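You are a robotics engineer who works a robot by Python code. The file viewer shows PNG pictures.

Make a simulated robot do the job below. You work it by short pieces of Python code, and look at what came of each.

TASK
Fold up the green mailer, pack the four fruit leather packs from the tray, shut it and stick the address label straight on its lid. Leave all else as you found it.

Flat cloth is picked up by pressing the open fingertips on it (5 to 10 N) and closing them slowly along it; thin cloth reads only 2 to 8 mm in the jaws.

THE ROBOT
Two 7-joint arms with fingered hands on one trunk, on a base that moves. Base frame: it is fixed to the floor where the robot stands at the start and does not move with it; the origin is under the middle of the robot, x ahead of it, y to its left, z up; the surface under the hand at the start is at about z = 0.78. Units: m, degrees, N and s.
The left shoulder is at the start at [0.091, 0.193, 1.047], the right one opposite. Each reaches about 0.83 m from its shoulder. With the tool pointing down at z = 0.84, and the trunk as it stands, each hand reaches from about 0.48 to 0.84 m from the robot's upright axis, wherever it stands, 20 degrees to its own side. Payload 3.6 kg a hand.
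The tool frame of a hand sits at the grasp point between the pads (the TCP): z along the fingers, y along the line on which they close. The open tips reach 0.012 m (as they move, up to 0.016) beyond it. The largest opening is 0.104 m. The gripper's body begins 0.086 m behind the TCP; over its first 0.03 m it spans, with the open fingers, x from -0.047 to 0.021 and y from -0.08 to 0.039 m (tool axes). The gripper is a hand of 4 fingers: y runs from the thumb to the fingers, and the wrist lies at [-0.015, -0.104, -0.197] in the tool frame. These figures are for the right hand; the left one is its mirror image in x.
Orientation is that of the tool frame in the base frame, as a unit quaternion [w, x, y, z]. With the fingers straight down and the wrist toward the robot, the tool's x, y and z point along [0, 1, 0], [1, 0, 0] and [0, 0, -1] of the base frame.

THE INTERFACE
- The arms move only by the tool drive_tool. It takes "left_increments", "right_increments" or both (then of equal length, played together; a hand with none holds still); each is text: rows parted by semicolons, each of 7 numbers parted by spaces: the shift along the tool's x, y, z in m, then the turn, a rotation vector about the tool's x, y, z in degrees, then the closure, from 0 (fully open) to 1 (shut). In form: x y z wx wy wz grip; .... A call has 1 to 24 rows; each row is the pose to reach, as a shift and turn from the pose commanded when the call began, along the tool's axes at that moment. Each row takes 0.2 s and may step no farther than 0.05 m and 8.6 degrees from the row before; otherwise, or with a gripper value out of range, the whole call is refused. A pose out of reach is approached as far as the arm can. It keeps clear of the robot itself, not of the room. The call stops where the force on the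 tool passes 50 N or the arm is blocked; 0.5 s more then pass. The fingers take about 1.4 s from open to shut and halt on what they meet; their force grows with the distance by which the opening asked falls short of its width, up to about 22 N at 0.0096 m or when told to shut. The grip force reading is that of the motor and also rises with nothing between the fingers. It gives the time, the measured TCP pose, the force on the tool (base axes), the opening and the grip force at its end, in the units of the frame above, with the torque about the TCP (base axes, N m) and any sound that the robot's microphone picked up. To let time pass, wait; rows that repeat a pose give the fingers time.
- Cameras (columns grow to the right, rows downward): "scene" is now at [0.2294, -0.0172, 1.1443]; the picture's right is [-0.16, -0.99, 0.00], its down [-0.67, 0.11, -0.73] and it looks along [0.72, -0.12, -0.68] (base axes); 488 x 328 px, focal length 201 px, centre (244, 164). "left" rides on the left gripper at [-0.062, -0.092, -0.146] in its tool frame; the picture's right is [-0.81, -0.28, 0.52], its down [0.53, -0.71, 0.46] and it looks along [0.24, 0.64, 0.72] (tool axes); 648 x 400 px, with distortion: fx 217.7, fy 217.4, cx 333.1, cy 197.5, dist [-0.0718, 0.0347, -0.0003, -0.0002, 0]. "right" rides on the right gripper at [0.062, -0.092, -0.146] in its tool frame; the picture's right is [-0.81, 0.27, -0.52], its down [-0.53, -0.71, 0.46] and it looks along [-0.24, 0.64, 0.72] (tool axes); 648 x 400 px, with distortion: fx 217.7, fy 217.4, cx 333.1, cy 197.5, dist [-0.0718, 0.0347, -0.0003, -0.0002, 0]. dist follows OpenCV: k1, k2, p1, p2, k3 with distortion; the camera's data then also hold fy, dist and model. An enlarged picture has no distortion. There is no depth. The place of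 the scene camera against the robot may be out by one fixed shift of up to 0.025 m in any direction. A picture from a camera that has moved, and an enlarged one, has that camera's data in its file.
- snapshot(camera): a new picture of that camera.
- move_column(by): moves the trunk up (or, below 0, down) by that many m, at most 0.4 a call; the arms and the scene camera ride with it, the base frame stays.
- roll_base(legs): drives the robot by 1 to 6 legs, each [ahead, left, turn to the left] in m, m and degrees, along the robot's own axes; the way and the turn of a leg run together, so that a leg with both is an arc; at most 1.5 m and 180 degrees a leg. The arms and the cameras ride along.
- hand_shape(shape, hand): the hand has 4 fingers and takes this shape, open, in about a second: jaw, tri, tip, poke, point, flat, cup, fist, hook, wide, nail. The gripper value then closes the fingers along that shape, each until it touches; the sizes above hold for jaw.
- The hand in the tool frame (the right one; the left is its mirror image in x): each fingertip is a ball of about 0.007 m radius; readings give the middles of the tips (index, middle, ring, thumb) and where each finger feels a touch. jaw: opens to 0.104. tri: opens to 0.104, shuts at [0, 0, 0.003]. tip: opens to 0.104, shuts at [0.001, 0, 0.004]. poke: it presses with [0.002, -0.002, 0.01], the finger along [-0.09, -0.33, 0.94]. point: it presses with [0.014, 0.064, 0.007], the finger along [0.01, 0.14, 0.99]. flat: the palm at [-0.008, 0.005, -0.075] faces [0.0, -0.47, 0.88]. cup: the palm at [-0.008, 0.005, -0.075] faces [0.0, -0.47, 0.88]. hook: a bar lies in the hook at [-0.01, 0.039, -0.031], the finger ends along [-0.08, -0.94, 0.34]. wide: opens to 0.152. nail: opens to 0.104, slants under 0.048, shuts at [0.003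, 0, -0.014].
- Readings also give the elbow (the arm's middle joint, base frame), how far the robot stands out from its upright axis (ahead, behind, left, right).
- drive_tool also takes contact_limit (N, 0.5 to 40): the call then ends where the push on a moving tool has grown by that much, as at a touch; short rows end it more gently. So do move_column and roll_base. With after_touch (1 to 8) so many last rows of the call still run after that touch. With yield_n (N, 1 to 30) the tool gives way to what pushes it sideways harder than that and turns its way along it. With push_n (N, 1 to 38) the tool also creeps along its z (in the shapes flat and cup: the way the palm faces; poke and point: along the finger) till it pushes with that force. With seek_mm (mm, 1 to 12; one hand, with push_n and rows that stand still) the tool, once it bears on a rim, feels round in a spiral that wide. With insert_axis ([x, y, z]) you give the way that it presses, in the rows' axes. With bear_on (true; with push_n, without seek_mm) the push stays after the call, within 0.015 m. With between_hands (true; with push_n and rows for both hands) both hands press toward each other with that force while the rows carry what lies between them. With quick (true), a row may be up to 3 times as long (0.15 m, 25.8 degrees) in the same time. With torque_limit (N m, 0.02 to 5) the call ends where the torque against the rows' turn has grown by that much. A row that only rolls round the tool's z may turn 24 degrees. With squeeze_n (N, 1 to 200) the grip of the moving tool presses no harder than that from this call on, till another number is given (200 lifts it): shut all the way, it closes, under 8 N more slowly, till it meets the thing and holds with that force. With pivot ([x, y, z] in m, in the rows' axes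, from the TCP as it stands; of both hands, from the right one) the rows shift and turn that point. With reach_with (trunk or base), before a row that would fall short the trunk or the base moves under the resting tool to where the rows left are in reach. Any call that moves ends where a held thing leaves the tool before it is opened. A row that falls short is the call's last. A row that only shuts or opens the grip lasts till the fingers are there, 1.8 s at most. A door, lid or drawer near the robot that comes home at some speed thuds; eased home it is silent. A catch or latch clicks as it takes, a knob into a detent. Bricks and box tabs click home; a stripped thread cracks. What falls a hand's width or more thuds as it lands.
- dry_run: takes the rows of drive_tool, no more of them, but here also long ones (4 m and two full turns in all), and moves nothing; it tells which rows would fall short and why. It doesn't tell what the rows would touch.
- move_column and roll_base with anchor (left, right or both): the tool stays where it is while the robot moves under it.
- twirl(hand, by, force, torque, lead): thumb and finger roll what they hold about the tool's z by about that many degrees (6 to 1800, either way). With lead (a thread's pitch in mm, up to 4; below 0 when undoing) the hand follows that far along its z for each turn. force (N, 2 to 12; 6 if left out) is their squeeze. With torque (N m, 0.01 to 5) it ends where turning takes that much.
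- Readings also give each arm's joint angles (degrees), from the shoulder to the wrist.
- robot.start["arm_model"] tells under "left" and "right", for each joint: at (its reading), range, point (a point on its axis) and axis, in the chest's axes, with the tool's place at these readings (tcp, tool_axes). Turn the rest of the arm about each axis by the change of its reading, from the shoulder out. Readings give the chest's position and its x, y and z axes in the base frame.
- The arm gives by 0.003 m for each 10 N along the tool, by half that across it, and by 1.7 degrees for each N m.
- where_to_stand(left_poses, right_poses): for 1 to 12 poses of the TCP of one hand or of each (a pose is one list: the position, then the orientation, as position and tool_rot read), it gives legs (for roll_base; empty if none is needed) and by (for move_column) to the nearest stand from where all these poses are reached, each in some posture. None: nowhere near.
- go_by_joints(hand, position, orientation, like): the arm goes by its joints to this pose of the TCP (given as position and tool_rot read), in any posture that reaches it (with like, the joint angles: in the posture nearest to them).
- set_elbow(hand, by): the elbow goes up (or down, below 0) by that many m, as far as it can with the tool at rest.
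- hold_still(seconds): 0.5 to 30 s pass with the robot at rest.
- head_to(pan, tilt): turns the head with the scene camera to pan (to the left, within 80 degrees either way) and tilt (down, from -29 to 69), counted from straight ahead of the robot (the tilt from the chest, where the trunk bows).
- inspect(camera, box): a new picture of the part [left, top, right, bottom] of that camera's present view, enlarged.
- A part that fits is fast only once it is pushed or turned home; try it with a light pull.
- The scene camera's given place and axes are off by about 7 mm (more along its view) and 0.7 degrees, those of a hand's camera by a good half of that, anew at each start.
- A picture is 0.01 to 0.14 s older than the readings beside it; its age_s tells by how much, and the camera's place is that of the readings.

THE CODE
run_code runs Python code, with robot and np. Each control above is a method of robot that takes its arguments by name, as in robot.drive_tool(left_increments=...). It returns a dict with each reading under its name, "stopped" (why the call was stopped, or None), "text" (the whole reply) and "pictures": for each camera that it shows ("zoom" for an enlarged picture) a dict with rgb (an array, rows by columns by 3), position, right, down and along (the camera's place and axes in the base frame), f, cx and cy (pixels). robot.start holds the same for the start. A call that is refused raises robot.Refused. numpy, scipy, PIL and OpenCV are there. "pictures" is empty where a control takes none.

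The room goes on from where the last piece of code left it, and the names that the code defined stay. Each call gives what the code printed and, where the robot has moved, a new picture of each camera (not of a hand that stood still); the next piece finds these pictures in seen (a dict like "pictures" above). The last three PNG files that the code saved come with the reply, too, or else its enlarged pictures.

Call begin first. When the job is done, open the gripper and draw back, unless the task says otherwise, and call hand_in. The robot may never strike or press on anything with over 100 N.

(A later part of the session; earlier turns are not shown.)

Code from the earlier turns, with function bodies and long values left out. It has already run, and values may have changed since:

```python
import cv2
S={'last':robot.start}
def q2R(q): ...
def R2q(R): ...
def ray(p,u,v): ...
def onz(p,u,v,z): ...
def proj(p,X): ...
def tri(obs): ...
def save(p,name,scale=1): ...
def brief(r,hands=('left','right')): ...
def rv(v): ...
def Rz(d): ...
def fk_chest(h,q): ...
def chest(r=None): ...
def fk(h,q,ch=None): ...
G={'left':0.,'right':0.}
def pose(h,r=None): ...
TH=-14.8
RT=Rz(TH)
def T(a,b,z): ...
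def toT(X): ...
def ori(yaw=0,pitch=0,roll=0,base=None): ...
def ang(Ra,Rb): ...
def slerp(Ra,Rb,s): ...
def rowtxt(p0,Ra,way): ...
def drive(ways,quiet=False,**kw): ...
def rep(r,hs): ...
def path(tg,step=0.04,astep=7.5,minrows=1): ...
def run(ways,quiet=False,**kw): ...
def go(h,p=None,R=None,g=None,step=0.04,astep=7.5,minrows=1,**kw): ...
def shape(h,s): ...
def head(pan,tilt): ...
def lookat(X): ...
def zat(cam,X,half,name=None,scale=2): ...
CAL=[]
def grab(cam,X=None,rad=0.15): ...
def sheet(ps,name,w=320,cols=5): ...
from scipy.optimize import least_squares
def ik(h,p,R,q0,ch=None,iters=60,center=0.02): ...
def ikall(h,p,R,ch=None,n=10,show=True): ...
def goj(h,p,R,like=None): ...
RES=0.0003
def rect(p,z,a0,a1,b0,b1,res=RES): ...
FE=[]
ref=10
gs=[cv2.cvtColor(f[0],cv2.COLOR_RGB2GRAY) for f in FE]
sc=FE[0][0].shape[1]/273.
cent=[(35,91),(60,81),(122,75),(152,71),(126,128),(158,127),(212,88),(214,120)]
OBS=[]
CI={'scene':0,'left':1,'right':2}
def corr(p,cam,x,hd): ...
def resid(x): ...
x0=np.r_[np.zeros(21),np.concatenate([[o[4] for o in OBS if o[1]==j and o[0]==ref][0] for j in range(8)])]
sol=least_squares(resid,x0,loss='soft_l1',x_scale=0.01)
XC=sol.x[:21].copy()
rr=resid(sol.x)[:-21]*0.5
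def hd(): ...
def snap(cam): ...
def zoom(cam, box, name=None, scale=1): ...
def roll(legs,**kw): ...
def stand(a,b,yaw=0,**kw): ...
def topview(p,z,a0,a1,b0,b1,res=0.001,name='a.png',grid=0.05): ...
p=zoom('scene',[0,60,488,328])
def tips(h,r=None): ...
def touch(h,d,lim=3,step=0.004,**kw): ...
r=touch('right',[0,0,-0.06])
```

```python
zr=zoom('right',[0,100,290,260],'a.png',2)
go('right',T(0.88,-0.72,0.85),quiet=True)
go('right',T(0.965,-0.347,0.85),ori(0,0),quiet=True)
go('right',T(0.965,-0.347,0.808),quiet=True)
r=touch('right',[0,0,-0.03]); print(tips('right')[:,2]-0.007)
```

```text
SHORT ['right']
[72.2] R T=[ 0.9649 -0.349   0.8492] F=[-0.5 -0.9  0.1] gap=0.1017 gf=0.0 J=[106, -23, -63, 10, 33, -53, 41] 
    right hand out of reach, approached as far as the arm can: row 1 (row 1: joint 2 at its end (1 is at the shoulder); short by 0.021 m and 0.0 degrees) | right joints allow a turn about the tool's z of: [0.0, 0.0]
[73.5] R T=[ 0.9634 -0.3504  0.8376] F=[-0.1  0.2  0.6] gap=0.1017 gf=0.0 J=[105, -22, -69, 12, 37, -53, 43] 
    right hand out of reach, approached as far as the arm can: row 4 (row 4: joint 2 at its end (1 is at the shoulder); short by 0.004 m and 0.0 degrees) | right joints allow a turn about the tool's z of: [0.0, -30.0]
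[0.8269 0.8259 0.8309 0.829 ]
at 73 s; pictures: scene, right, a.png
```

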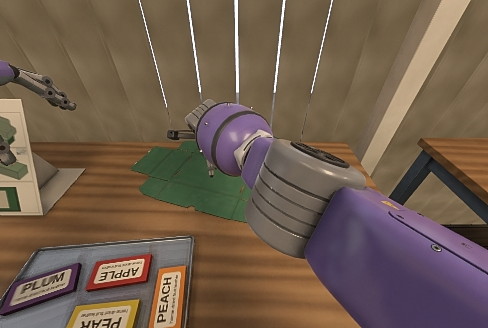

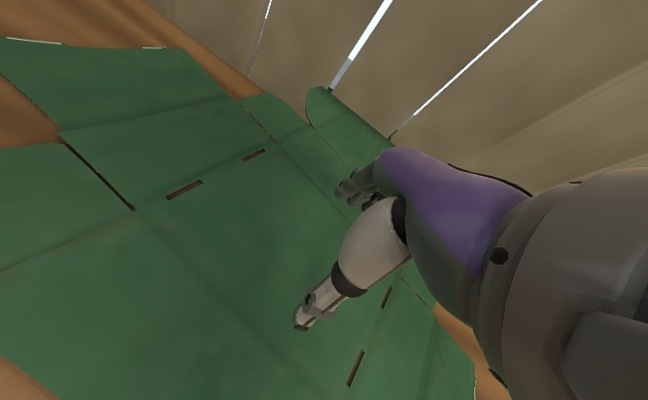

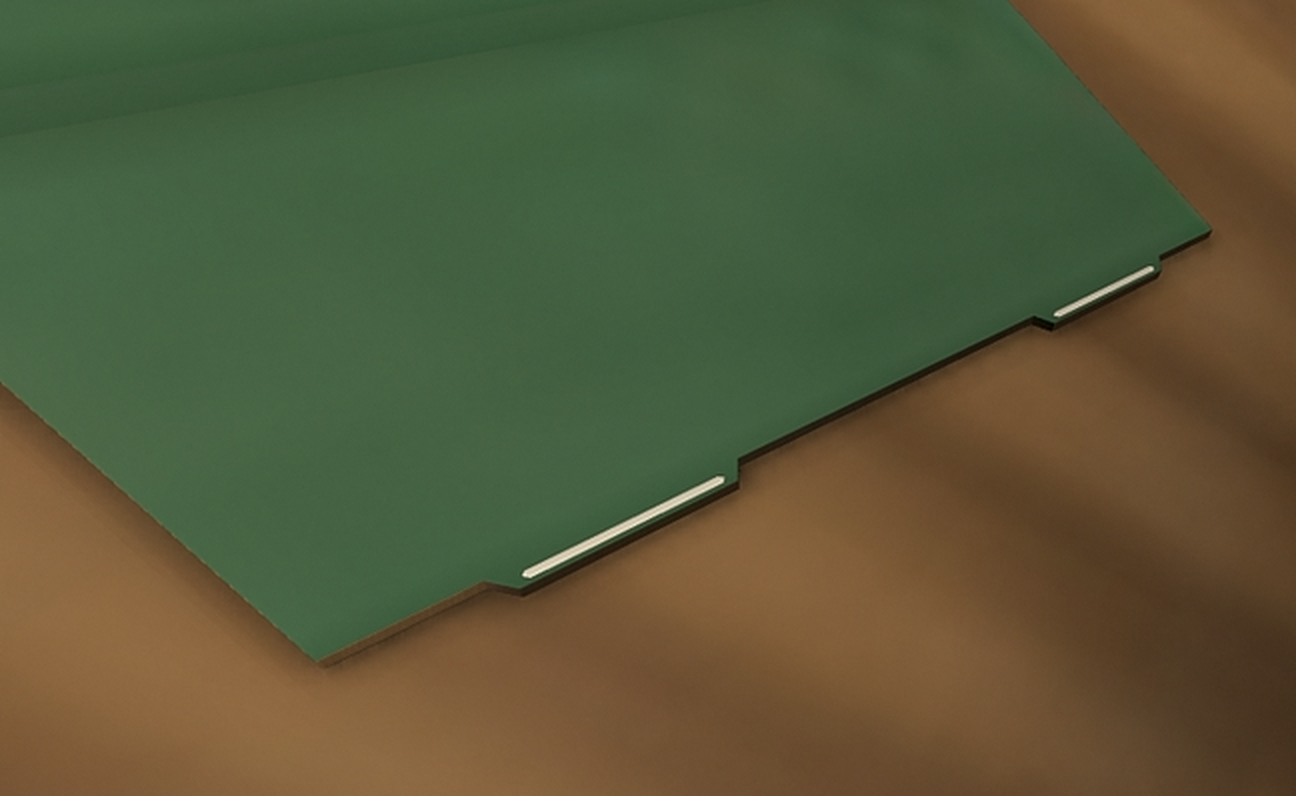

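```python
def dry(tg):
    ways=path(tg,step=0.1,astep=20); args={}
    for h,w in ways.items():
        p0,Ra=pose(h); args[h+'_increments']=rowtxt(p0,Ra,w[:24])
    r=robot.dry_run(**args); print(r['text'][:600]); return r
go('right',T(0.86,-0.5,0.88),ori(20,0))
dry({'right':[(T(0.94,-0.38,0.82),ori(25,0),0),(T(0.94,-0.38,0.79),None,0),(T(0.80,-0.62,0.79),ori(43,0),0)]})
ikall('right',T(0.94,-0.38,0.79),ori(25,0));ikall('left',T(0.96,-0.35,0.79),ori(-20,0));
```

```text
[75.2] R T=[ 0.859  -0.4991  0.8783] F=[0.  0.2 0. ] gap=0.1017 gf=0.0 J=[98, 32, -73, 96, 47, -68, 43] 
    right joints allow a turn about the tool's z of: [130.0, -100.0]
every row is in reach
right fingertips at the last pose, as now bent (base frame): [[0.662, -0.771, 0.788], [0.671, -0.785, 0.787], [0.679, -0.8, 0.791], [0.562, -0.831, 0.789]]
   [94, -1, -67, 45, 43, -52, 21] margin 22 elbow [ 0.62 -0.61  1.02]
   [104, 1, -95, 45, 64, -42, 30] margin 24 elbow [ 0.64 -0.62  1.06]
   [107, 1, -101, 45, -111, 40, -148] margin 24 elbow [ 0.64 -0.61  1.07]
   [85, -7, -40, 45, 23, -58, 9] margin 16 elbow [ 0.6  -0.58  0.99]
   [88, 18, -55, 57, 46, -55, 11] margin 41 elbow [ 0.6  -0.18  1.  ]
   [103, 22, -90, 57, 67, -41, 23] margin 45 elbow [ 0.62 -0.16  1.06]
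   [108, 22, -101, 57, -107, 37, -154] margin 18 elbow [ 0.63 -0.16  1.08]
   [79, -19, 28, 57, -13, -67, -34] margin 4 elbow [ 0.58 -0.34  0.97]
   [77, 4, -18, 57, -159, 65, 172] margin 0 elbow [ 0.59 -0.24  0.96]
at 75 s; pictures: scene, right
```

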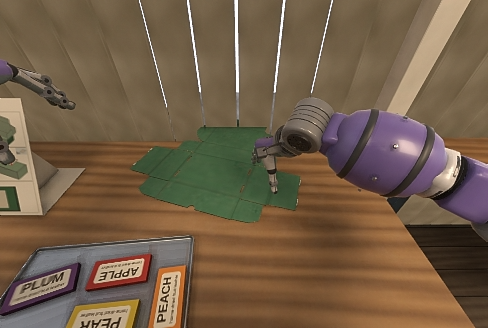

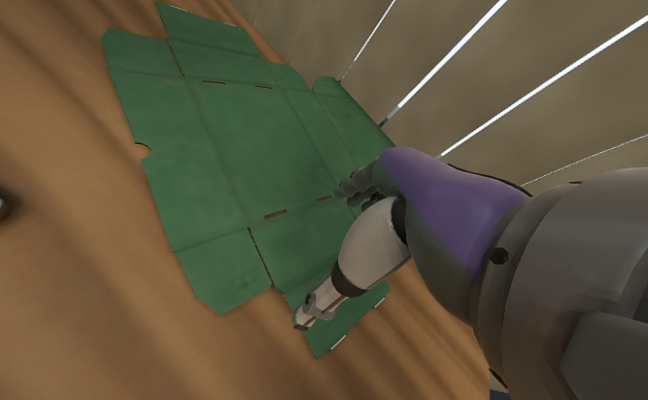

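```python
go('right',T(0.94,-0.38,0.83),ori(25,0),quiet=True)
go('right',T(0.94,-0.38,0.803),quiet=True)
r=touch('right',[0,0,-0.02]); print(tips('right')[:,2]-0.007)
z0=pose('right')[0][2]
r=go('right',T(0.925,-0.47,z0),ori(32,0),step=0.008,push_n=5)
```

```text
[78.3] R T=[ 0.9395 -0.3824  0.795 ] F=[-0.3 -0.8  0.6] gap=0.1017 gf=0.2 J=[97, 0, -75, 45, 50, -49, 24] STOP stopped in row 4 (right hand): the force on the tool changed by as much as was asked; the commanded pose now lies on the row's line, as far along as the tool got
    right_touch: [None, [-0.0091, 0.0625, 0.0109], None, None] | right joints allow a turn about the tool's z of: [50.0, -20.0] | stopped in row 4 (right hand): the force on the tool changed by as much as was asked; the commanded pose now lies on the row's line, as far along as the tool got
[0.7846 0.7838 0.7884 0.7862]
[81.2] R T=[ 0.9253 -0.468   0.7931] F=[0.4 3.2 4.6] gap=0.1018 gf=0.0 J=[93, 18, -72, 62, 56, -49, 12] 
    right_touch: [None, [-0.0091, 0.0624, 0.012], None, None] | right joints allow a turn about the tool's z of: [90.0, -40.0]
at 81 s; pictures: scene, right
```

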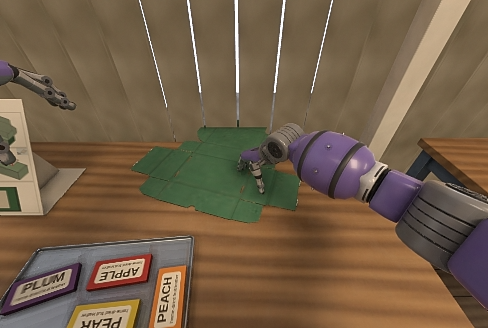

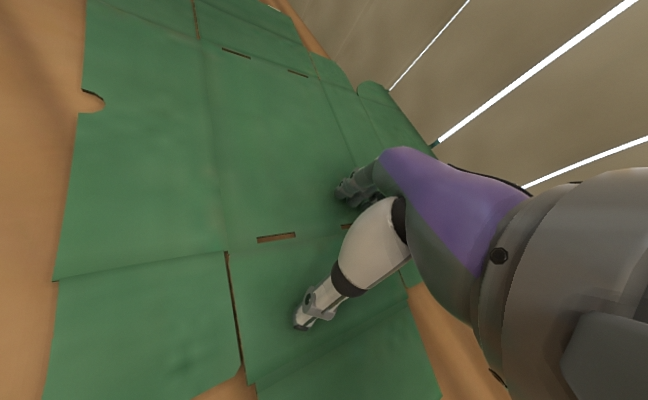

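```python
def still(h,n=4,**kw):
    p,R=pose(h); return drive({h:[(p,R,G[h])]*n},**kw)
def hold(s=0.6,hs=('right',)):
    r=robot.hold_still(seconds=s); S['last']=r; rep(r,hs); return r
p,R=pose('right')
go('right',p+[0,0,0.02],quiet=True); hold(1.5)
go('right',T(0.935,-0.385,0.81),ori(25,1),quiet=True)
touch('right',[0,0,-0.025],quiet=True)
still('right',8,push_n=14)
p,R=pose('right')
go('right',p+T(-0.02,-0.025,0),step=0.004,push_n=14)
hold(1.5)
print(S['last']['right_fingertips'])
```

```text
[83.4] R T=[ 0.9261 -0.4691  0.8092] F=[-0.1  0.1  0.1] gap=0.1018 gf=0.0 J=[95, 18, -72, 64, 57, -52, 12] 
    left_mean force: [0.12, -0.12, 0.04] | right_mean force: [-0.14, 0.15, 0.21]
[86.3] R T=[ 0.9339 -0.3855  0.7938] F=[ 0.1 -0.7  0. ] gap=0.1018 gf=0.0 J=[95, 3, -72, 50, 45, -51, 25] STOP stopped in row 7 (right hand): the force on the tool changed by as much as was asked; the commanded pose now lies on the row's line, as far along as the tool got
    right_touch: [None, [-0.0069, 0.0621, 0.0116], None, None] | right joints allow a turn about the tool's z of: [50.0, -30.0] | stopped in row 7 (right hand): the force on the tool changed by as much as was asked; the commanded pose now lies on the row's line, as far along as the tool got
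[88.4] R T=[ 0.9362 -0.3843  0.7919] F=[-4.2 -3.1 15.2] gap=0.0954 gf=0.0 J=[94, 3, -72, 51, 44, -49, 26] 
    left_mean force: [0.14, 0.02, -0.24] | right_mean force: [-3.0, -1.52, 12.54] | right_touch: [None, [-0.0083, 0.0606, 0.012], None, [0.001, -0.0618, 0.0073]] | right joints allow a turn about the tool's z of: [50.0, -30.0]
[90.8] R T=[ 0.9154 -0.4058  0.7935] F=[ 2.7  5.1 14.4] gap=0.092 gf=0.1 J=[92, 10, -72, 62, 43, -54, 29] 
    right_touch: [None, [-0.0106, 0.0613, 0.011], None, [0.0041, -0.0584, 0.0104]] | right joints allow a turn about the tool's z of: [70.0, -40.0]
[92.4] R T=[ 0.9153 -0.406   0.7935] F=[ 1.   4.5 14.2] gap=0.0906 gf=0.1 J=[92, 10, -72, 62, 43, -53, 29] 
    left_mean force: [0.09, 0.21, 0.07] | right_mean force: [3.7, 4.05, 14.33] | right_touch: [None, [-0.0117, 0.0621, 0.0124], None, [0.0038, -0.0575, 0.0097]]
[[0.0062, 0.0579, 0.0035], [-0.0117, 0.0594, 0.0038], [-0.0276, 0.0588, -0.0003], [0.0017, -0.0519, 0.0016]]
at 93 s; pictures: scene, right
```

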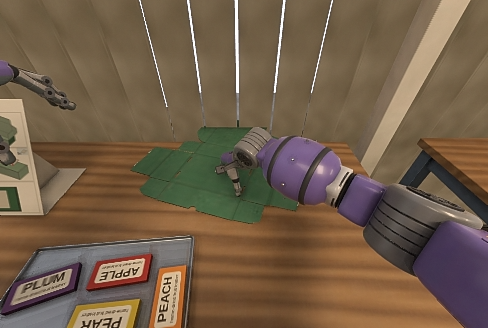

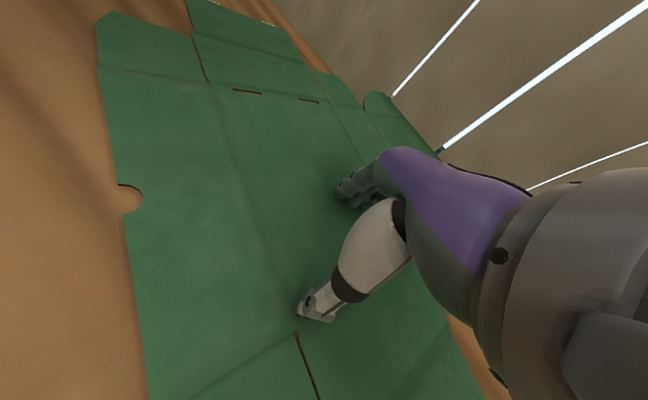

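```python
p,R=pose('right')
go('right',p+[0,0,0.05],quiet=True)
go('right',T(0.80,-0.50,0.98),ori(75,0))
ims=[]
for s in ('flat','point','poke','hook','tip','tri'):
    shape('right',s); hold(0.5,()); print('  ',S['last']['right_fingertips'])
    p,R=pose('right'); ims.append(zat('scene',p+R@[0,0.02,-0.05],75))
sheet(ims,'a.png',480,3)
```

```text
[97.3] R T=[ 0.8001 -0.4986  0.9817] F=[ 0.1  0.3 -0.2] gap=0.0963 gf=0.1 J=[102, 35, -59, 93, 90, -77, -22] 
    right joints allow a turn about the tool's z of: [200.0, -130.0]
right flat [[0.0116, 0.093, -0.0197], [-0.0108, 0.1042, -0.0182], [-0.0321, 0.0934, -0.0192], [0.0474, 0.0524, -0.0458]] 0.0002
    left_mean force: [-0.13, 0.35, 0.3] | right_mean force: [-0.27, 0.21, 0.26]
   [[0.0121, 0.093, -0.0203], [-0.0105, 0.106, -0.0182], [-0.0326, 0.0973, -0.0243], [0.0404, 0.0558, -0.0471]]
right point [[0.0133, 0.06, 0.0018], [-0.0103, -0.0084, -0.0543], [-0.0257, -0.0098, -0.0593], [0.018, 0.033, -0.0254]] 0.0002
    left_mean force: [0.34, 0.12, 0.32] | right_mean force: [0.08, 0.01, -0.14]
   [[0.0132, 0.0592, 0.002], [-0.0098, -0.0068, -0.0575], [-0.025, -0.0097, -0.0624], [0.0176, 0.031, -0.027]]
right poke [[0.0022, 0.0032, 0.003], [-0.0095, -0.0036, -0.0415], [-0.0254, -0.0087, -0.0504], [0.012, -0.0003, -0.0398]] 0.0002
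    left_mean force: [0.03, -0.22, 0.33] | right_mean force: [0.27, -0.01, 0.02]
   [[0.0034, -0.0018, 0.0024], [-0.0093, -0.0037, -0.0468], [-0.0244, -0.0073, -0.0554], [0.0084, -0.0032, -0.0415]]
right hook [[0.0073, 0.0328, -0.0163], [-0.0114, 0.0378, -0.0104], [-0.0282, 0.0329, -0.0151], [0.0491, 0.0483, -0.042]] 0.04
    left_mean force: [-0.3, -0.08, 0.3] | right_mean force: [-0.12, 0.27, -0.13]
   [[0.0073, 0.0328, -0.0163], [-0.0112, 0.0356, -0.0109], [-0.0284, 0.0315, -0.0151], [0.0498, 0.0488, -0.0418]]
right tip [[0.0005, 0.0554, 0.0031], [-0.0092, -0.0021, -0.0431], [-0.0246, -0.0071, -0.0533], [0.0066, -0.055, 0.0033]] 0.0954
    left_mean force: [0.07, -0.17, 0.15] | right_mean force: [0.11, 0.07, 0.1]
   [[0.0011, 0.0541, 0.0045], [-0.0093, -0.0035, -0.0476], [-0.0255, -0.0069, -0.0569], [-0.0004, -0.0603, 0.0002]]
right tri [[0.0079, 0.0539, 0.0039], [-0.0089, 0.0561, 0.0042], [-0.0255, -0.0069, -0.0569], [-0.0004, -0.0603, 0.0002]] 0.0955
    left_mean force: [0.08, -0.31, -0.11] | right_mean force: [0.2, -0.25, -0.11]
   [[0.0094, 0.0565, 0.0032], [-0.0089, 0.0588, 0.0042], [-0.0255, -0.0069, -0.0569], [0.0, -0.0593, 0.0015]]
at 108 s; pictures: scene, right, a.png
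```

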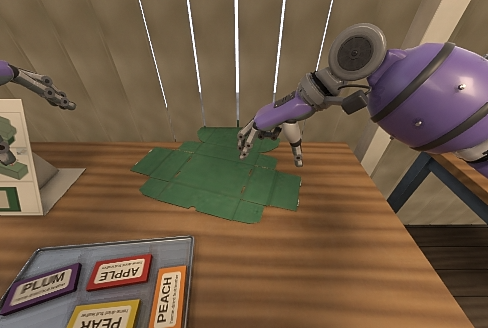

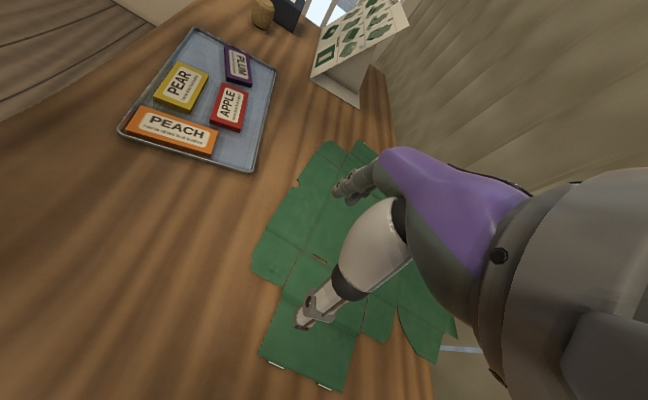

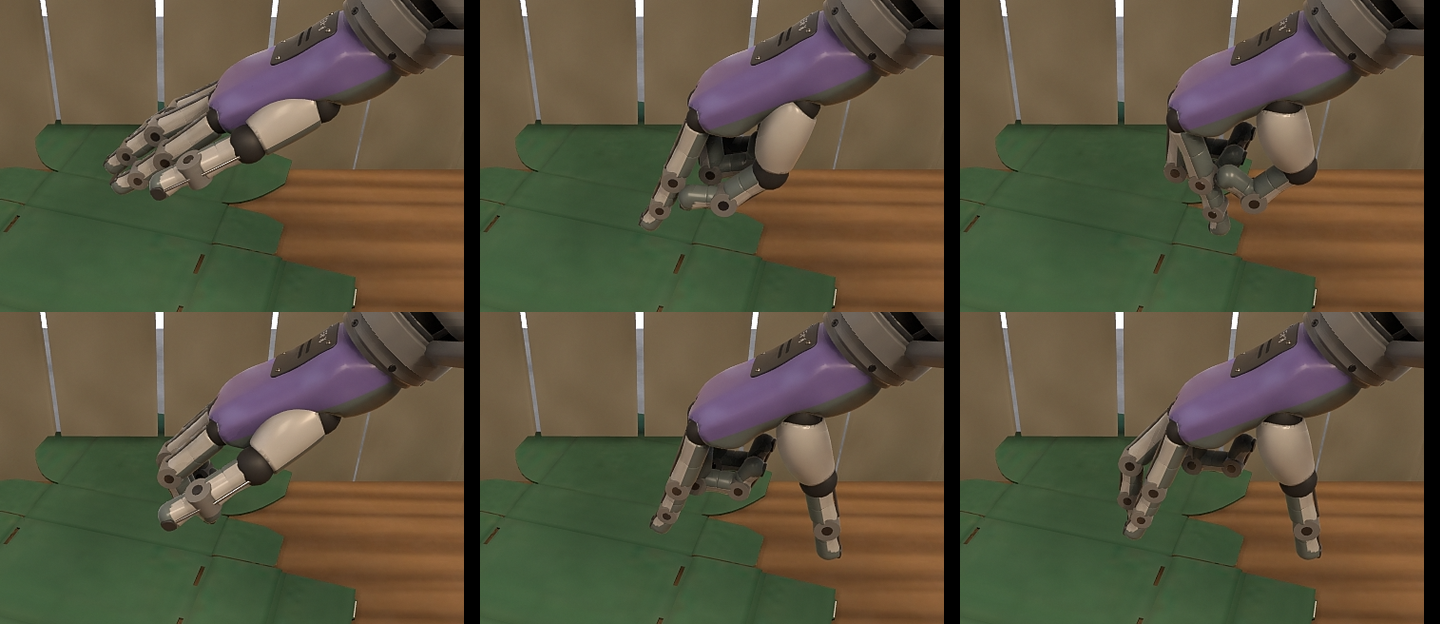

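```python
ZT=0.780
BP=[0.970,-0.347,-18.6]
def RB(bp=None): return RT@Rz((bp or BP)[2])
def B(a,b,z=0,bp=None):
    bp=bp or BP; return T(bp[0],bp[1],ZT)+RB(bp)@np.array([a,b,z],float)
def toB(X,bp=None):
    bp=bp or BP; return (np.array(X)-T(bp[0],bp[1],ZT))@RB(bp)
def mir(h,off):
    o=np.array(off,float); 
    if h=='left': o[0]*=-1
    return o
FLAT=[-0.0105,0.106,-0.0182]
def at(h,X,R,off,g=None): return (np.array(X)-R@mir(h,off),R,g)
def gos(tg,step=0.04,astep=7.5,minrows=1,**kw): return run(path(tg,step,astep,minrows),**kw)
def rep(r,hs):
    for h in hs:
        mf=r.get(h+'_mean force'); F=toT(mf if mf is not None else r[h+'_force'])
        tc=r.get(h+'_touch'); tc='' if not tc else ' touch='+''.join(n for n,x in zip('imrt',tc) if x is not None)
        print(f"[{r['clock']}] {h[0].upper()} T={toT(r[h+'_position'])} F{'m' if mf is not None else ''}={np.round(F,1)} gap={r[h+'_finger_gap']} J={np.round(r[h+'_joint angles']).astype(int).tolist()}{tc}")
    if r['stopped']: print('   STOP',r['stopped'][:110])
    ex=[f"{k}: {r[k]}" for k in r if k not in robot.start and not any(s in k for s in ('mean force','_touch','joints allow','stopped in row'))]
    if ex: print('   ',' | '.join(ex))
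shape('right','flat'); shape('left','flat')
Rl=ori(-5,5); Rr=ori(15,5)
gos({'left':[at('left',B(-0.02,0.07,0.08),Rl,FLAT)],'right':[at('right',B(-0.02,-0.07,0.08),Rr,FLAT)]})
gos({'left':[at('left',B(-0.02,0.07,0.018),Rl,FLAT)],'right':[at('right',B(-0.02,-0.07,0.018),Rr,FLAT)]},quiet=True)
for h in ('left','right'):
    touch(h,[0,0,-0.02],lim=3,step=0.002); print(toB(tips(h)), S['last'].get(h+'_touch'))
```

```text
right flat [[0.0115, 0.0933, -0.02], [-0.0105, 0.1021, -0.0146], [-0.0323, 0.0936, -0.0198], [0.0472, 0.0522, -0.0451]] 0.0001
left flat [[-0.0109, 0.0923, -0.0189], [0.0109, 0.1044, -0.017], [0.0319, 0.0952, -0.0207], [-0.0482, 0.052, -0.0452]] 0.0001
[114.2] L T=[ 0.8693 -0.2747  0.8329] F=[-0.2  0.  -0.9] gap=0.0001 J=[79, 43, -58, 99, 33, -65, 46]
[114.2] R T=[ 0.8269 -0.4262  0.8325] F=[ 0.   0.2 -0.2] gap=0.0001 J=[86, 22, -71, 99, 26, -74, 56]
[117.3] L T=[ 0.8693 -0.2756  0.7577] F=[-1.2 -0.3  1.8] gap=0.0001 J=[73, 40, -60, 91, 26, -55, 48] touch=m
   STOP stopped in row 9 (left hand): the force on the tool changed by as much as was asked; the commanded pose now li
[[-0.0262  0.046   0.01  ]
 [-0.0196  0.0709  0.0093]
 [-0.0336  0.0911  0.0106]
 [-0.0585  0.0095  0.0297]] [None, [0.0112, 0.1069, -0.0158], None, None]
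[120.0] R T=[ 0.8251 -0.4235  0.7569] F=[1.2 0.7 2.1] gap=0.0001 J=[79, 20, -73, 91, 17, -64, 58] touch=m
   STOP stopped in row 10 (right hand): the force on the tool changed by as much as was asked; the commanded pose now 
[[-0.042  -0.0569  0.0104]
 [-0.0199 -0.07    0.0076]
 [-0.0161 -0.0935  0.0117]
 [-0.0916 -0.056   0.0288]] [None, [-0.011, 0.1055, -0.0146], None, None]
at 120 s; pictures: scene, right, left
```

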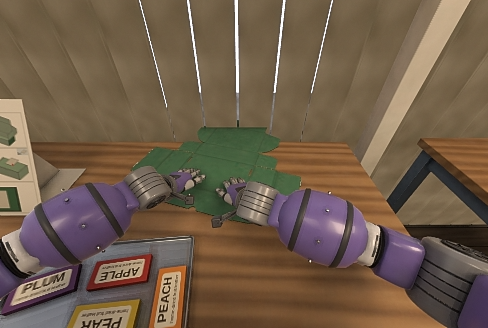

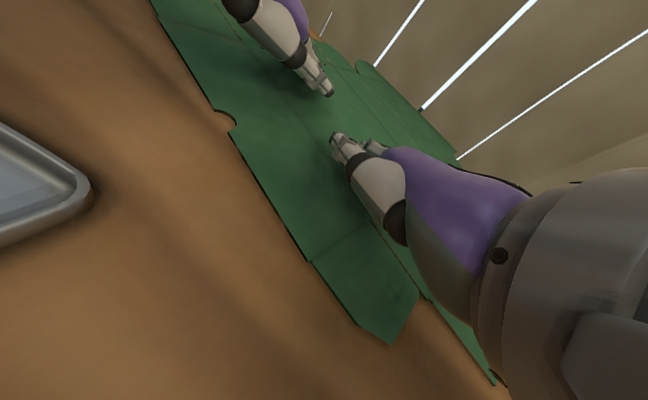

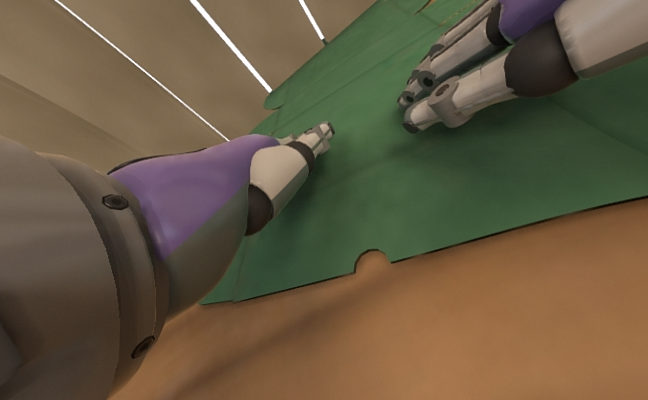

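```python
def rigid(hs,bp1,bp2,step=0.008,**kw):
    D=RB(bp2)@RB(bp1).T; tg={}
    for h in hs:
        p,R=pose(h); tg[h]=[(B(*toB(p,bp1),bp=bp2),D@R,None)]
    return gos(tg,step=step,astep=2,**kw)
gos({h:[(pose(h)[0]+[0,0,-0.003],None,None)] for h in ('left','right')},minrows=3); hold(0.6,('left','right'))
bp2=[0.96,-0.39,-15]
rigid(('left','right'),BP,bp2); hold(0.6,('left','right'))
```

```text
[121.0] L T=[ 0.8702 -0.2746  0.7572] F=[-0.5 -0.5  2.8] gap=0.0001 J=[73, 40, -60, 91, 25, -54, 49] touch=m
[121.0] R T=[ 0.8253 -0.4232  0.757 ] F=[-2.6 -1.   6.1] gap=0.0001 J=[78, 20, -73, 91, 17, -64, 58] touch=m
[121.7] L T=[ 0.8704 -0.2748  0.7575] Fm=[-1.1 -0.1  2.9] gap=0.0001 J=[73, 40, -60, 91, 25, -54, 49] touch=m
[121.7] R T=[ 0.8257 -0.4232  0.757 ] Fm=[-0.6  0.   5.1] gap=0.0001 J=[78, 20, -73, 91, 16, -64, 58] touch=m
[123.5] L T=[ 0.8555 -0.3236  0.7582] F=[1.1 0.5 4.2] gap=0.0001 J=[71, 34, -60, 94, 17, -64, 56] touch=m
[123.5] R T=[ 0.8219 -0.4753  0.7566] F=[0.1 2.  4.6] gap=0.0001 J=[77, 30, -72, 97, 21, -58, 52] touch=m
[124.1] L T=[ 0.8556 -0.3235  0.7582] Fm=[0.5 1.2 3.3] gap=0.0001 J=[71, 34, -60, 94, 17, -64, 56] touch=m
[124.1] R T=[ 0.822  -0.4753  0.7566] Fm=[0.3 1.8 4.8] gap=0.0001 J=[77, 30, -72, 97, 21, -59, 52] touch=m
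at 124 s; pictures: scene, right, left
```

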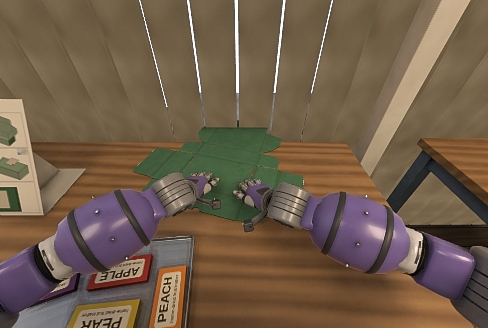

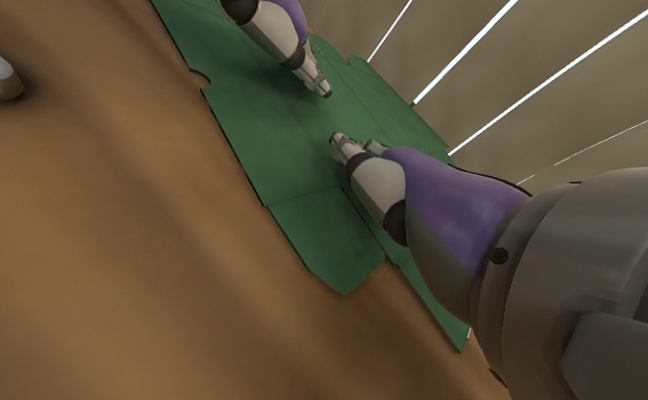

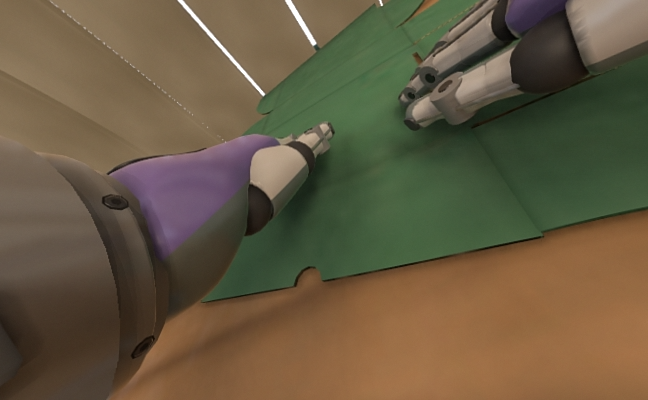

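```python
gos({h:[(pose(h)[0]+[0,0,0.09],None,None)] for h in ('left','right')},quiet=True)
def orb(yaw=0,pitch=0,roll=0): return ori(yaw,pitch,roll,base=RB())
POKE=[0.0034,-0.0018,0.0024]
gos({'left':[at('left',B(0.0,0.07,0.08),orb(-35,15),POKE)],'right':[(B(-0.15,-0.09,0.08),orb(10,8),None)]})
shape('left','poke'); shape('right','nail'); go('right',g=0.62); print(S['last']['right_fingertips'])
gos({'left':[at('left',B(0.0,0.07,0.02),orb(-35,15),POKE)]},quiet=True)
touch('left',[0,0,-0.02],lim=3,step=0.002); print(toB(tips('left')))
go('left',pose('left')[0]+[0,0,-0.004],minrows=2); hold(0.6,('left',)); print(S['last']['left_fingertips'])
zat('left',tips('right')[3],70,'a.png')
```

```text
[127.5] L T=[ 0.9943 -0.2794  0.8609] F=[ 0.  -0.1  0.4] gap=0.0001 J=[100, 18, -46, 22, 97, -59, -70]
[127.5] R T=[ 0.7961 -0.3846  0.8588] F=[0.1 0.2 0.2] gap=0.0001 J=[85, 8, -72, 99, 11, -100, 79]
    left hand out of reach, approached as far as the arm can: row 8 (row 8: the arm is stretched; short by 0.004 m and 1.0 degrees)
left poke [[-0.0022, 0.0075, 0.0053], [0.0076, -0.0037, -0.0461], [0.0258, -0.0085, -0.0491], [-0.0085, 0.0005, -0.0404]] 0.0001
right nail [[0.0002, 0.0584, 0.002], [-0.0098, -0.0034, -0.0417], [-0.025, -0.0067, -0.0537], [0.009, -0.0526, 0.0038]] 0.0999
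[130.8] R T=[ 0.7962 -0.3849  0.8587] Fm=[-0.1 -0.1 -0.2] gap=0.0403 J=[85, 8, -72, 99, 11, -100, 79]
[[0.0011, 0.0256, -0.0139], [-0.0083, -0.0033, -0.0487], [-0.025, -0.0069, -0.0545], [0.0017, -0.0262, -0.0149]]
SHORT ['left']
[131.4] L T=[ 0.9922 -0.2798  0.8511] F=[-0.2 -0.3 -0.5] gap=0.0001 J=[101, 16, -45, 16, 98, -59, -74]
    left hand out of reach, approached as far as the arm can: row 1 (row 1: the arm is stretched; short by 0.018 m and 0.0 degrees)
[132.9] L T=[ 0.9918 -0.2803  0.8422] F=[-0.3  0.4 -0.1] gap=0.0001 J=[103, 14, -50, 10, 104, -59, -79]
    left hand out of reach, approached as far as the arm can: row 5 (row 5: the arm is stretched; short by 0.003 m and 0.0 degrees)
[[-0.0018  0.0677  0.0594]
 [-0.0091  0.0853  0.1071]
 [-0.004   0.1024  0.1138]
 [-0.0152  0.0729  0.1014]]
[133.7] L T=[ 0.9911 -0.2805  0.8379] F=[ 0.6 -0.3  0.8] gap=0.0001 J=[102, 14, -49, 12, 103, -58, -78]
[134.3] L T=[ 0.9912 -0.2807  0.8382] Fm=[0.3 0.2 0.1] gap=0.0001 J=[102, 14, -49, 11, 103, -58, -78]
[[-0.0027, -0.0004, 0.0028], [0.0079, -0.0033, -0.0474], [0.0249, -0.0067, -0.0552], [-0.0058, -0.003, -0.0414]]
Traceback (most recent call last):
  File "code26", line 10, in <module>
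    zat('left',tips('right')[3],70,'a.png')
    ~~~^^^^^^^^^^^^^^^^^^^^^^^^^^^^^^^^^^^^
  File "code11", line 67, in zat
    return zoom(cam,[max(0,u-hw),max(0,v-hh),min(Wd,u+hw),min(H,v+hh)],name,scale)
  File "code17", line 6, in zoom
    r=robot.inspect(camera=cam, box=[int(b) for b in box]); p=corr(r['pictures']['zoom'],cam,XC,hd())
Refused: 3024 is not a number from 0 to 648
at 134 s; pictures: scene, right, left
```

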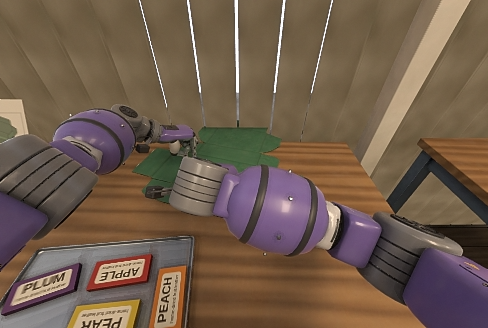

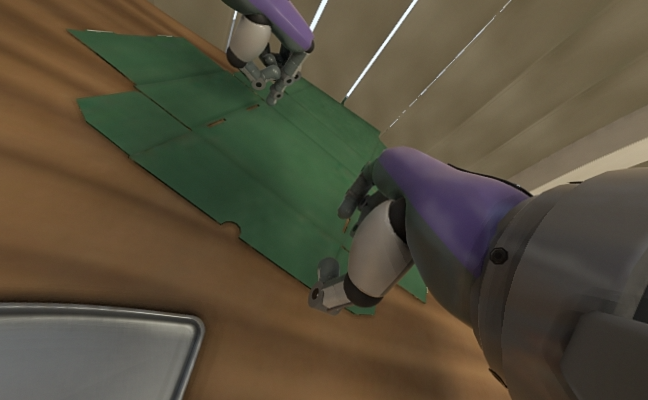

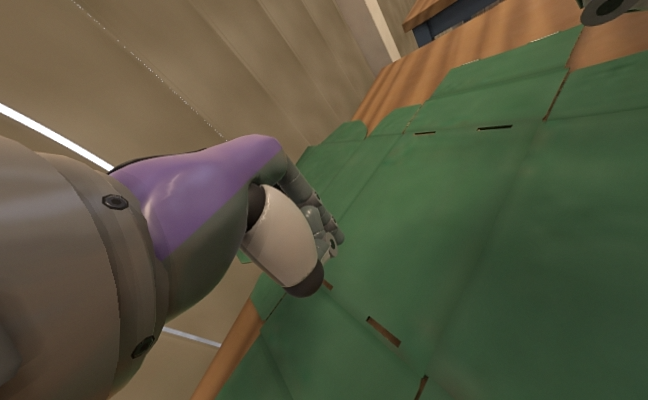

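```python
class Short(Exception): pass
def check(ways):
    n=len(next(iter(ways.values()))); idx=sorted(set(np.linspace(0,n-1,min(n,24)).round().astype(int))); args={}
    for h,w in ways.items():
        p0,Ra=pose(h); args[h+'_increments']=rowtxt(p0,Ra,[w[i] for i in idx])
    t=robot.dry_run(**args)['text']
    return None if t.startswith('every row is in reach') else t
def run(ways,quiet=False,chk=True,**kw):
    n=len(next(iter(ways.values())))
    if chk:
        t=check(ways)
        if t: raise Short(t[:700])
    for i in range(0,n,24):
        r=drive({h:w[i:i+24] for h,w in ways.items()},quiet=True,**kw)
        if r['stopped']:
            if 'contact_limit' not in kw and 'torque_limit' not in kw: raise Short('stopped '+r['stopped'])
            return r
        bad=[h for h,w in ways.items() if np.linalg.norm(pose(h)[0]-w[min(i+23,n-1)][0])>0.015]
        if bad and not ('push_n' in kw or 'yield_n' in kw): rep(r,list(ways)); raise Short(str(bad))
    if not quiet: rep(r,list(ways))
    return r
def column(by):
    r=robot.move_column(by=by); S['last']=r; print('trunk',r['trunk travel left (down, up)'],toT(r['chest position']),r['stopped']); return r
gos({'left':[(T(0.88,-0.15,0.95),ori(-25,15),None)],'right':[(T(0.80,-0.62,0.95),ori(10,15),None)]},chk=False)
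shape('left','point'); shape('right','point')
lookat(B(0.03,0))
VS=[zat('scene',B(0.06,0),125)]
im=topview(VS[0],ZT+0.002,0.75,1.3,-0.68,-0.02,res=0.0005)
```

```text
[136.5] L T=[ 0.879  -0.1495  0.9492] F=[ 0.2 -0.   0.7] gap=0.0001 J=[84, 64, -49, 94, 76, -48, -1]
[136.5] R T=[ 0.7973 -0.6212  0.95  ] F=[0.4 0.  0.2] gap=0.04 J=[84, 59, -56, 127, 36, -69, 54]
left point [[-0.0144, 0.065, -0.0009], [0.0099, -0.0079, -0.0549], [0.0251, -0.0097, -0.0572], [-0.0185, 0.0333, -0.0276]] 0.0001
right point [[0.0137, 0.0652, -0.001], [-0.0091, -0.0079, -0.052], [-0.0252, -0.0097, -0.0587], [0.0189, 0.0316, -0.0273]] 0.0
at 141 s; pictures: scene, right, left, a.png
```

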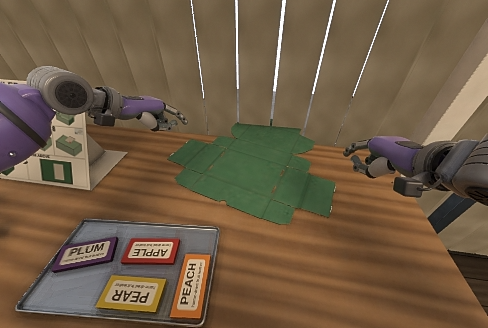

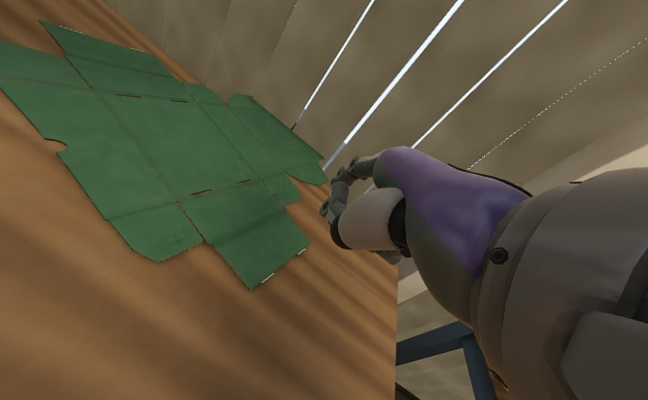

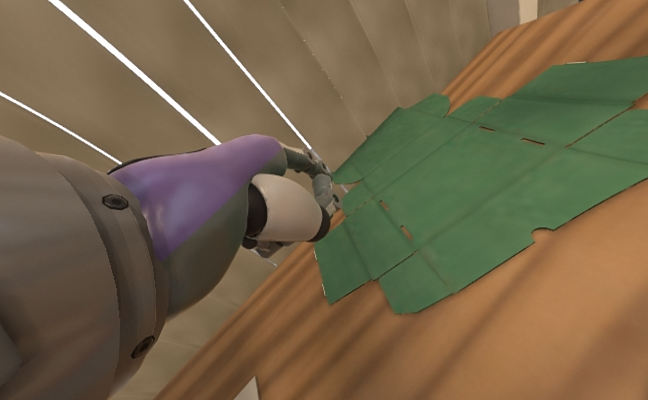

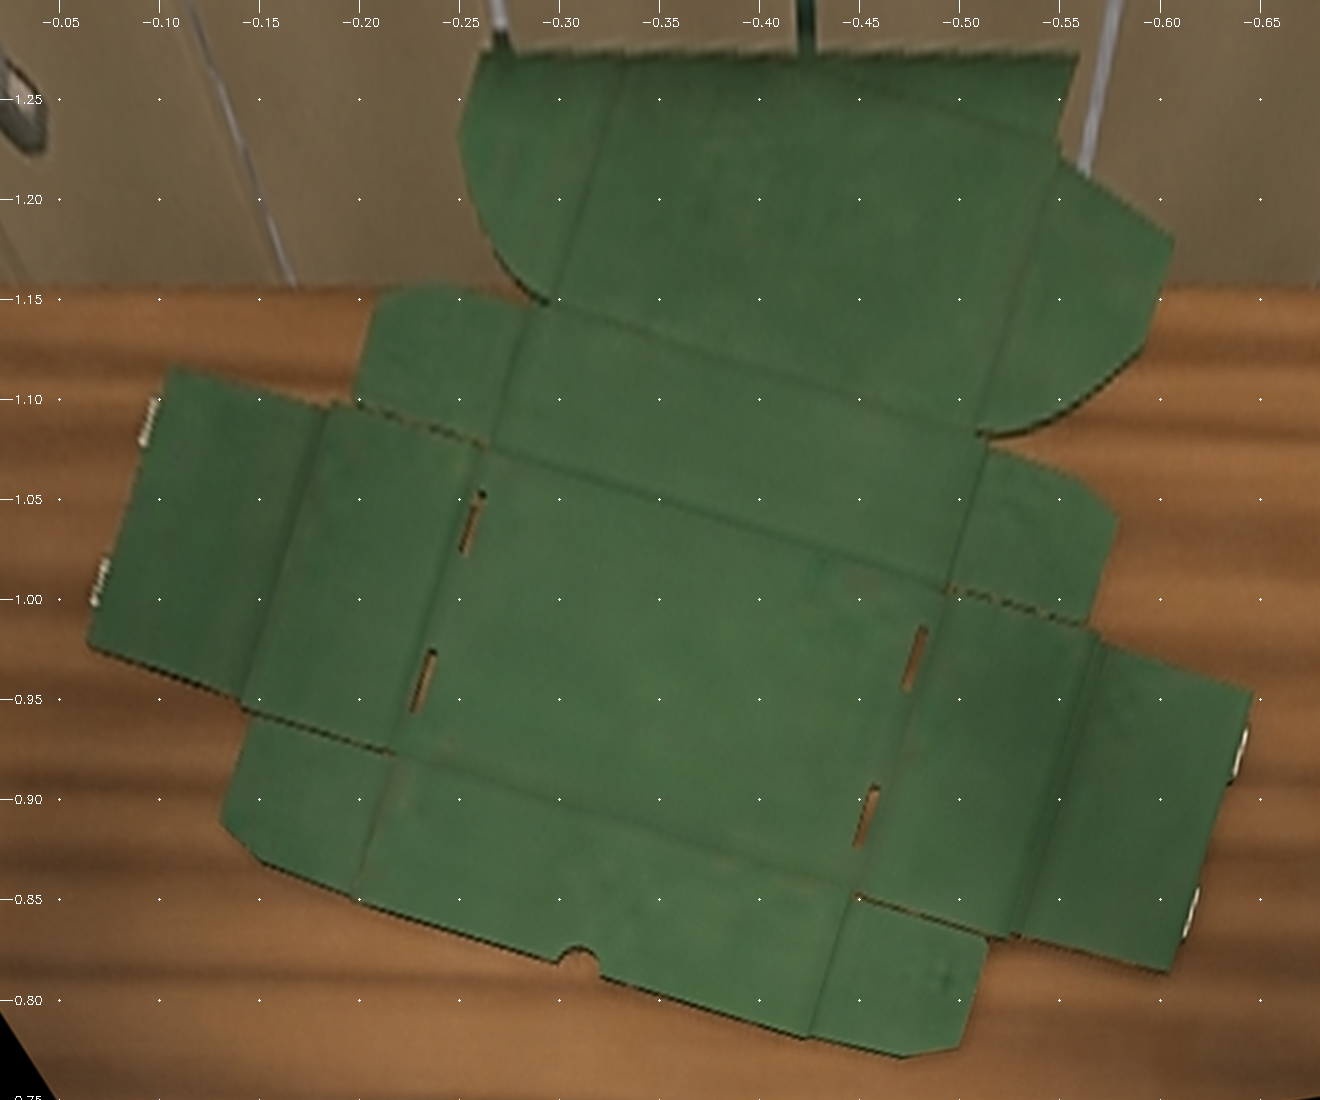

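```python
BP=[0.9644,-0.3555,-17.3]
column(-0.08)
hold(0.6,()); print(S['last']['left_fingertips'],S['last']['right_fingertips'])
PT=[0.0135,0.061,0.001]
Rl=ori(-12,25); Rr=ori(0,25)
gos({'left':[at('left',B(0.095,0.208,0.06),Rl,PT)],'right':[at('right',B(0.095,-0.235,0.06),Rr,PT)]})
gos({'left':[at('left',B(0.095,0.208,0.016),Rl,PT)],'right':[at('right',B(0.095,-0.235,0.016),Rr,PT)]},quiet=True)
for h in ('left','right'):
    touch(h,[0,0,-0.016],lim=2.5,step=0.002); print(toB(tips(h)), S['last'].get(h+'_touch'))
```

```text
trunk [-0.302, 0.234] [ 0.3299 -0.4455  1.0831] None
[[-0.0133, 0.0623, -0.0002], [0.01, -0.0065, -0.0572], [0.0247, -0.0091, -0.0639], [-0.0167, 0.0312, -0.0268]] [[0.0134, 0.0624, -0.0004], [-0.0093, -0.0075, -0.0567], [-0.0254, -0.0098, -0.0616], [0.018, 0.0301, -0.0273]]
[144.4] L T=[ 1.0656 -0.1615  0.8135] F=[-0.5 -1.3  0.9] gap=0.0963 J=[93, 26, -31, 43, 60, -36, -22]
[144.4] R T=[ 0.9285 -0.6219  0.8116] F=[-0.5  0.3  0.3] gap=0.0959 J=[70, 33, -36, 102, 9, -62, 42]
[147.4] L T=[ 1.0659 -0.1609  0.7633] F=[0.5 0.5 1.3] gap=0.0963 J=[92, 22, -29, 33, 66, -29, -35] touch=t
   STOP stopped in row 7 (left hand): the force on the tool changed by as much as was asked; the commanded pose now li
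[[0.0957 0.2066 0.0093]
 [0.008  0.2231 0.0323]
 [0.0015 0.2372 0.0373]
 [0.0573 0.2008 0.0208]] [None, None, None, [-0.0161, 0.0058, -0.0198]]
[149.4] R T=[ 0.9288 -0.6222  0.7613] F=[-0.5  1.4  1.6] gap=0.0959 J=[66, 32, -37, 97, 4, -54, 45] touch=t
   STOP stopped in row 8 (right hand): the force on the tool changed by as much as was asked; the commanded pose now l
[[ 0.0953 -0.2356  0.0077]
 [ 0.019  -0.2831  0.0297]
 [ 0.0198 -0.2997  0.0332]
 [ 0.0558 -0.2434  0.0188]] [None, None, None, [0.0168, 0.0048, -0.0204]]
at 149 s; pictures: scene, right, left
```

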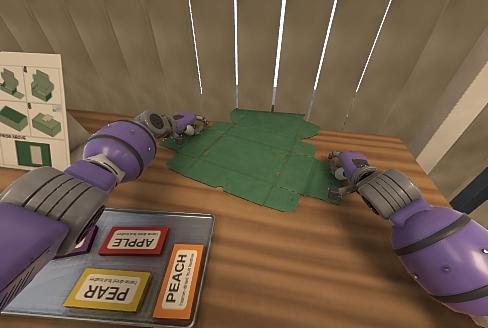

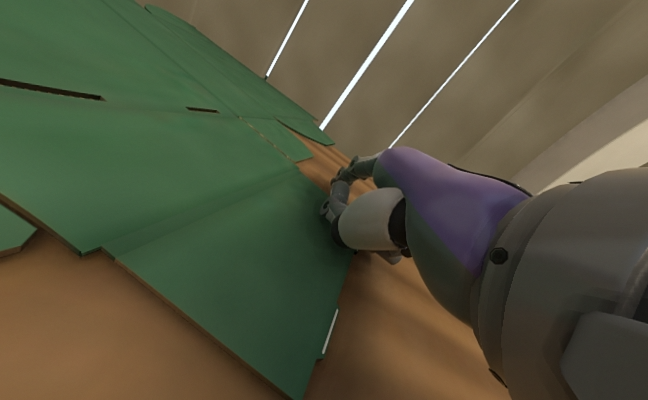

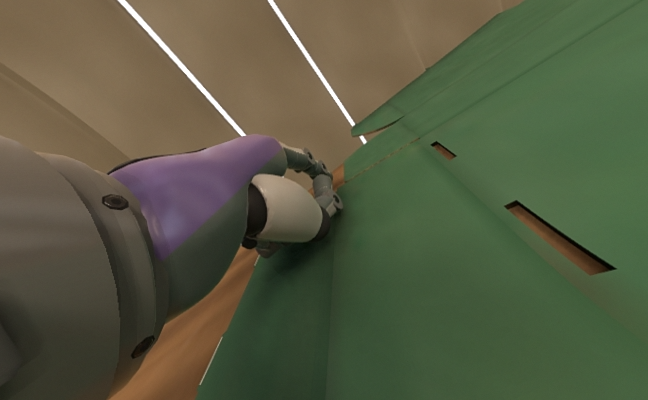

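```python
PT=[0.0135,0.062,0.0]
Rl=ori(-8,18); Rr=ori(0,18)
gos({'left':[at('left',B(0.095,0.208,0.016),Rl,PT)],'right':[at('right',B(0.095,-0.235,0.016),Rr,PT)]},quiet=True)
for h in ('left','right'):
    touch(h,[0,0,-0.014],lim=2.0,step=0.002); print(toB(tips(h))[0], S['last'].get(h+'_touch'))
gos({'left':[(pose('left')[0]+RB()@[-0.011,-0.012,-0.0007],None,None)],'right':[(pose('right')[0]+RB()@[-0.015,0,-0.0007],None,None)]},step=0.004)
bp2=[0.94,-0.41,-12]
rigid(('left','right'),BP,bp2); hold(0.6,('left','right'))
```

```text
[152.4] L T=[ 1.0607 -0.1649  0.7647] F=[-0.2 -0.5  2.1] gap=0.0001 J=[94, 22, -34, 35, 52, -34, -15] touch=i
   STOP stopped in row 7 (left hand): the force on the tool changed by as much as was asked; the commanded pose now li
[0.0972 0.2068 0.0047] [[-0.0146, 0.0622, 0.0047], None, None, None]
[154.3] R T=[ 0.9259 -0.6203  0.7643] F=[-0.2 -0.1  2. ] gap=0.0002 J=[70, 31, -38, 96, 12, -61, 41] touch=i
[ 0.0962 -0.2325  0.0061] [[0.0138, 0.0625, 0.0044], None, None, None]
[155.8] L T=[ 1.0468 -0.1717  0.7666] F=[1.3 1.3 3.5] gap=0.0961 J=[90, 26, -34, 46, 47, -37, -6] touch=i
[155.8] R T=[ 0.9121 -0.6177  0.7659] F=[ 0.5 -0.8  3.1] gap=0.0002 J=[68, 32, -38, 99, 10, -62, 42] touch=i
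[158.0] L T=[ 1.005  -0.2178  0.7654] F=[-0.2  0.8  3.1] gap=0.0 J=[79, 27, -32, 71, 24, -48, 21] touch=i
[158.0] R T=[ 0.9128 -0.6743  0.7645] F=[1.  1.7 3.1] gap=0.0962 J=[66, 42, -35, 97, 24, -52, 33] touch=i
[158.6] L T=[ 1.0044 -0.2199  0.7667] Fm=[0.5 1.1 2.5] gap=0.0 J=[79, 27, -32, 71, 24, -48, 21] touch=i
[158.6] R T=[ 0.9129 -0.6752  0.7651] Fm=[-0.2  0.5  2.7] gap=0.0962 J=[66, 42, -35, 97, 24, -52, 33] touch=i
at 159 s; pictures: scene, right, left
```

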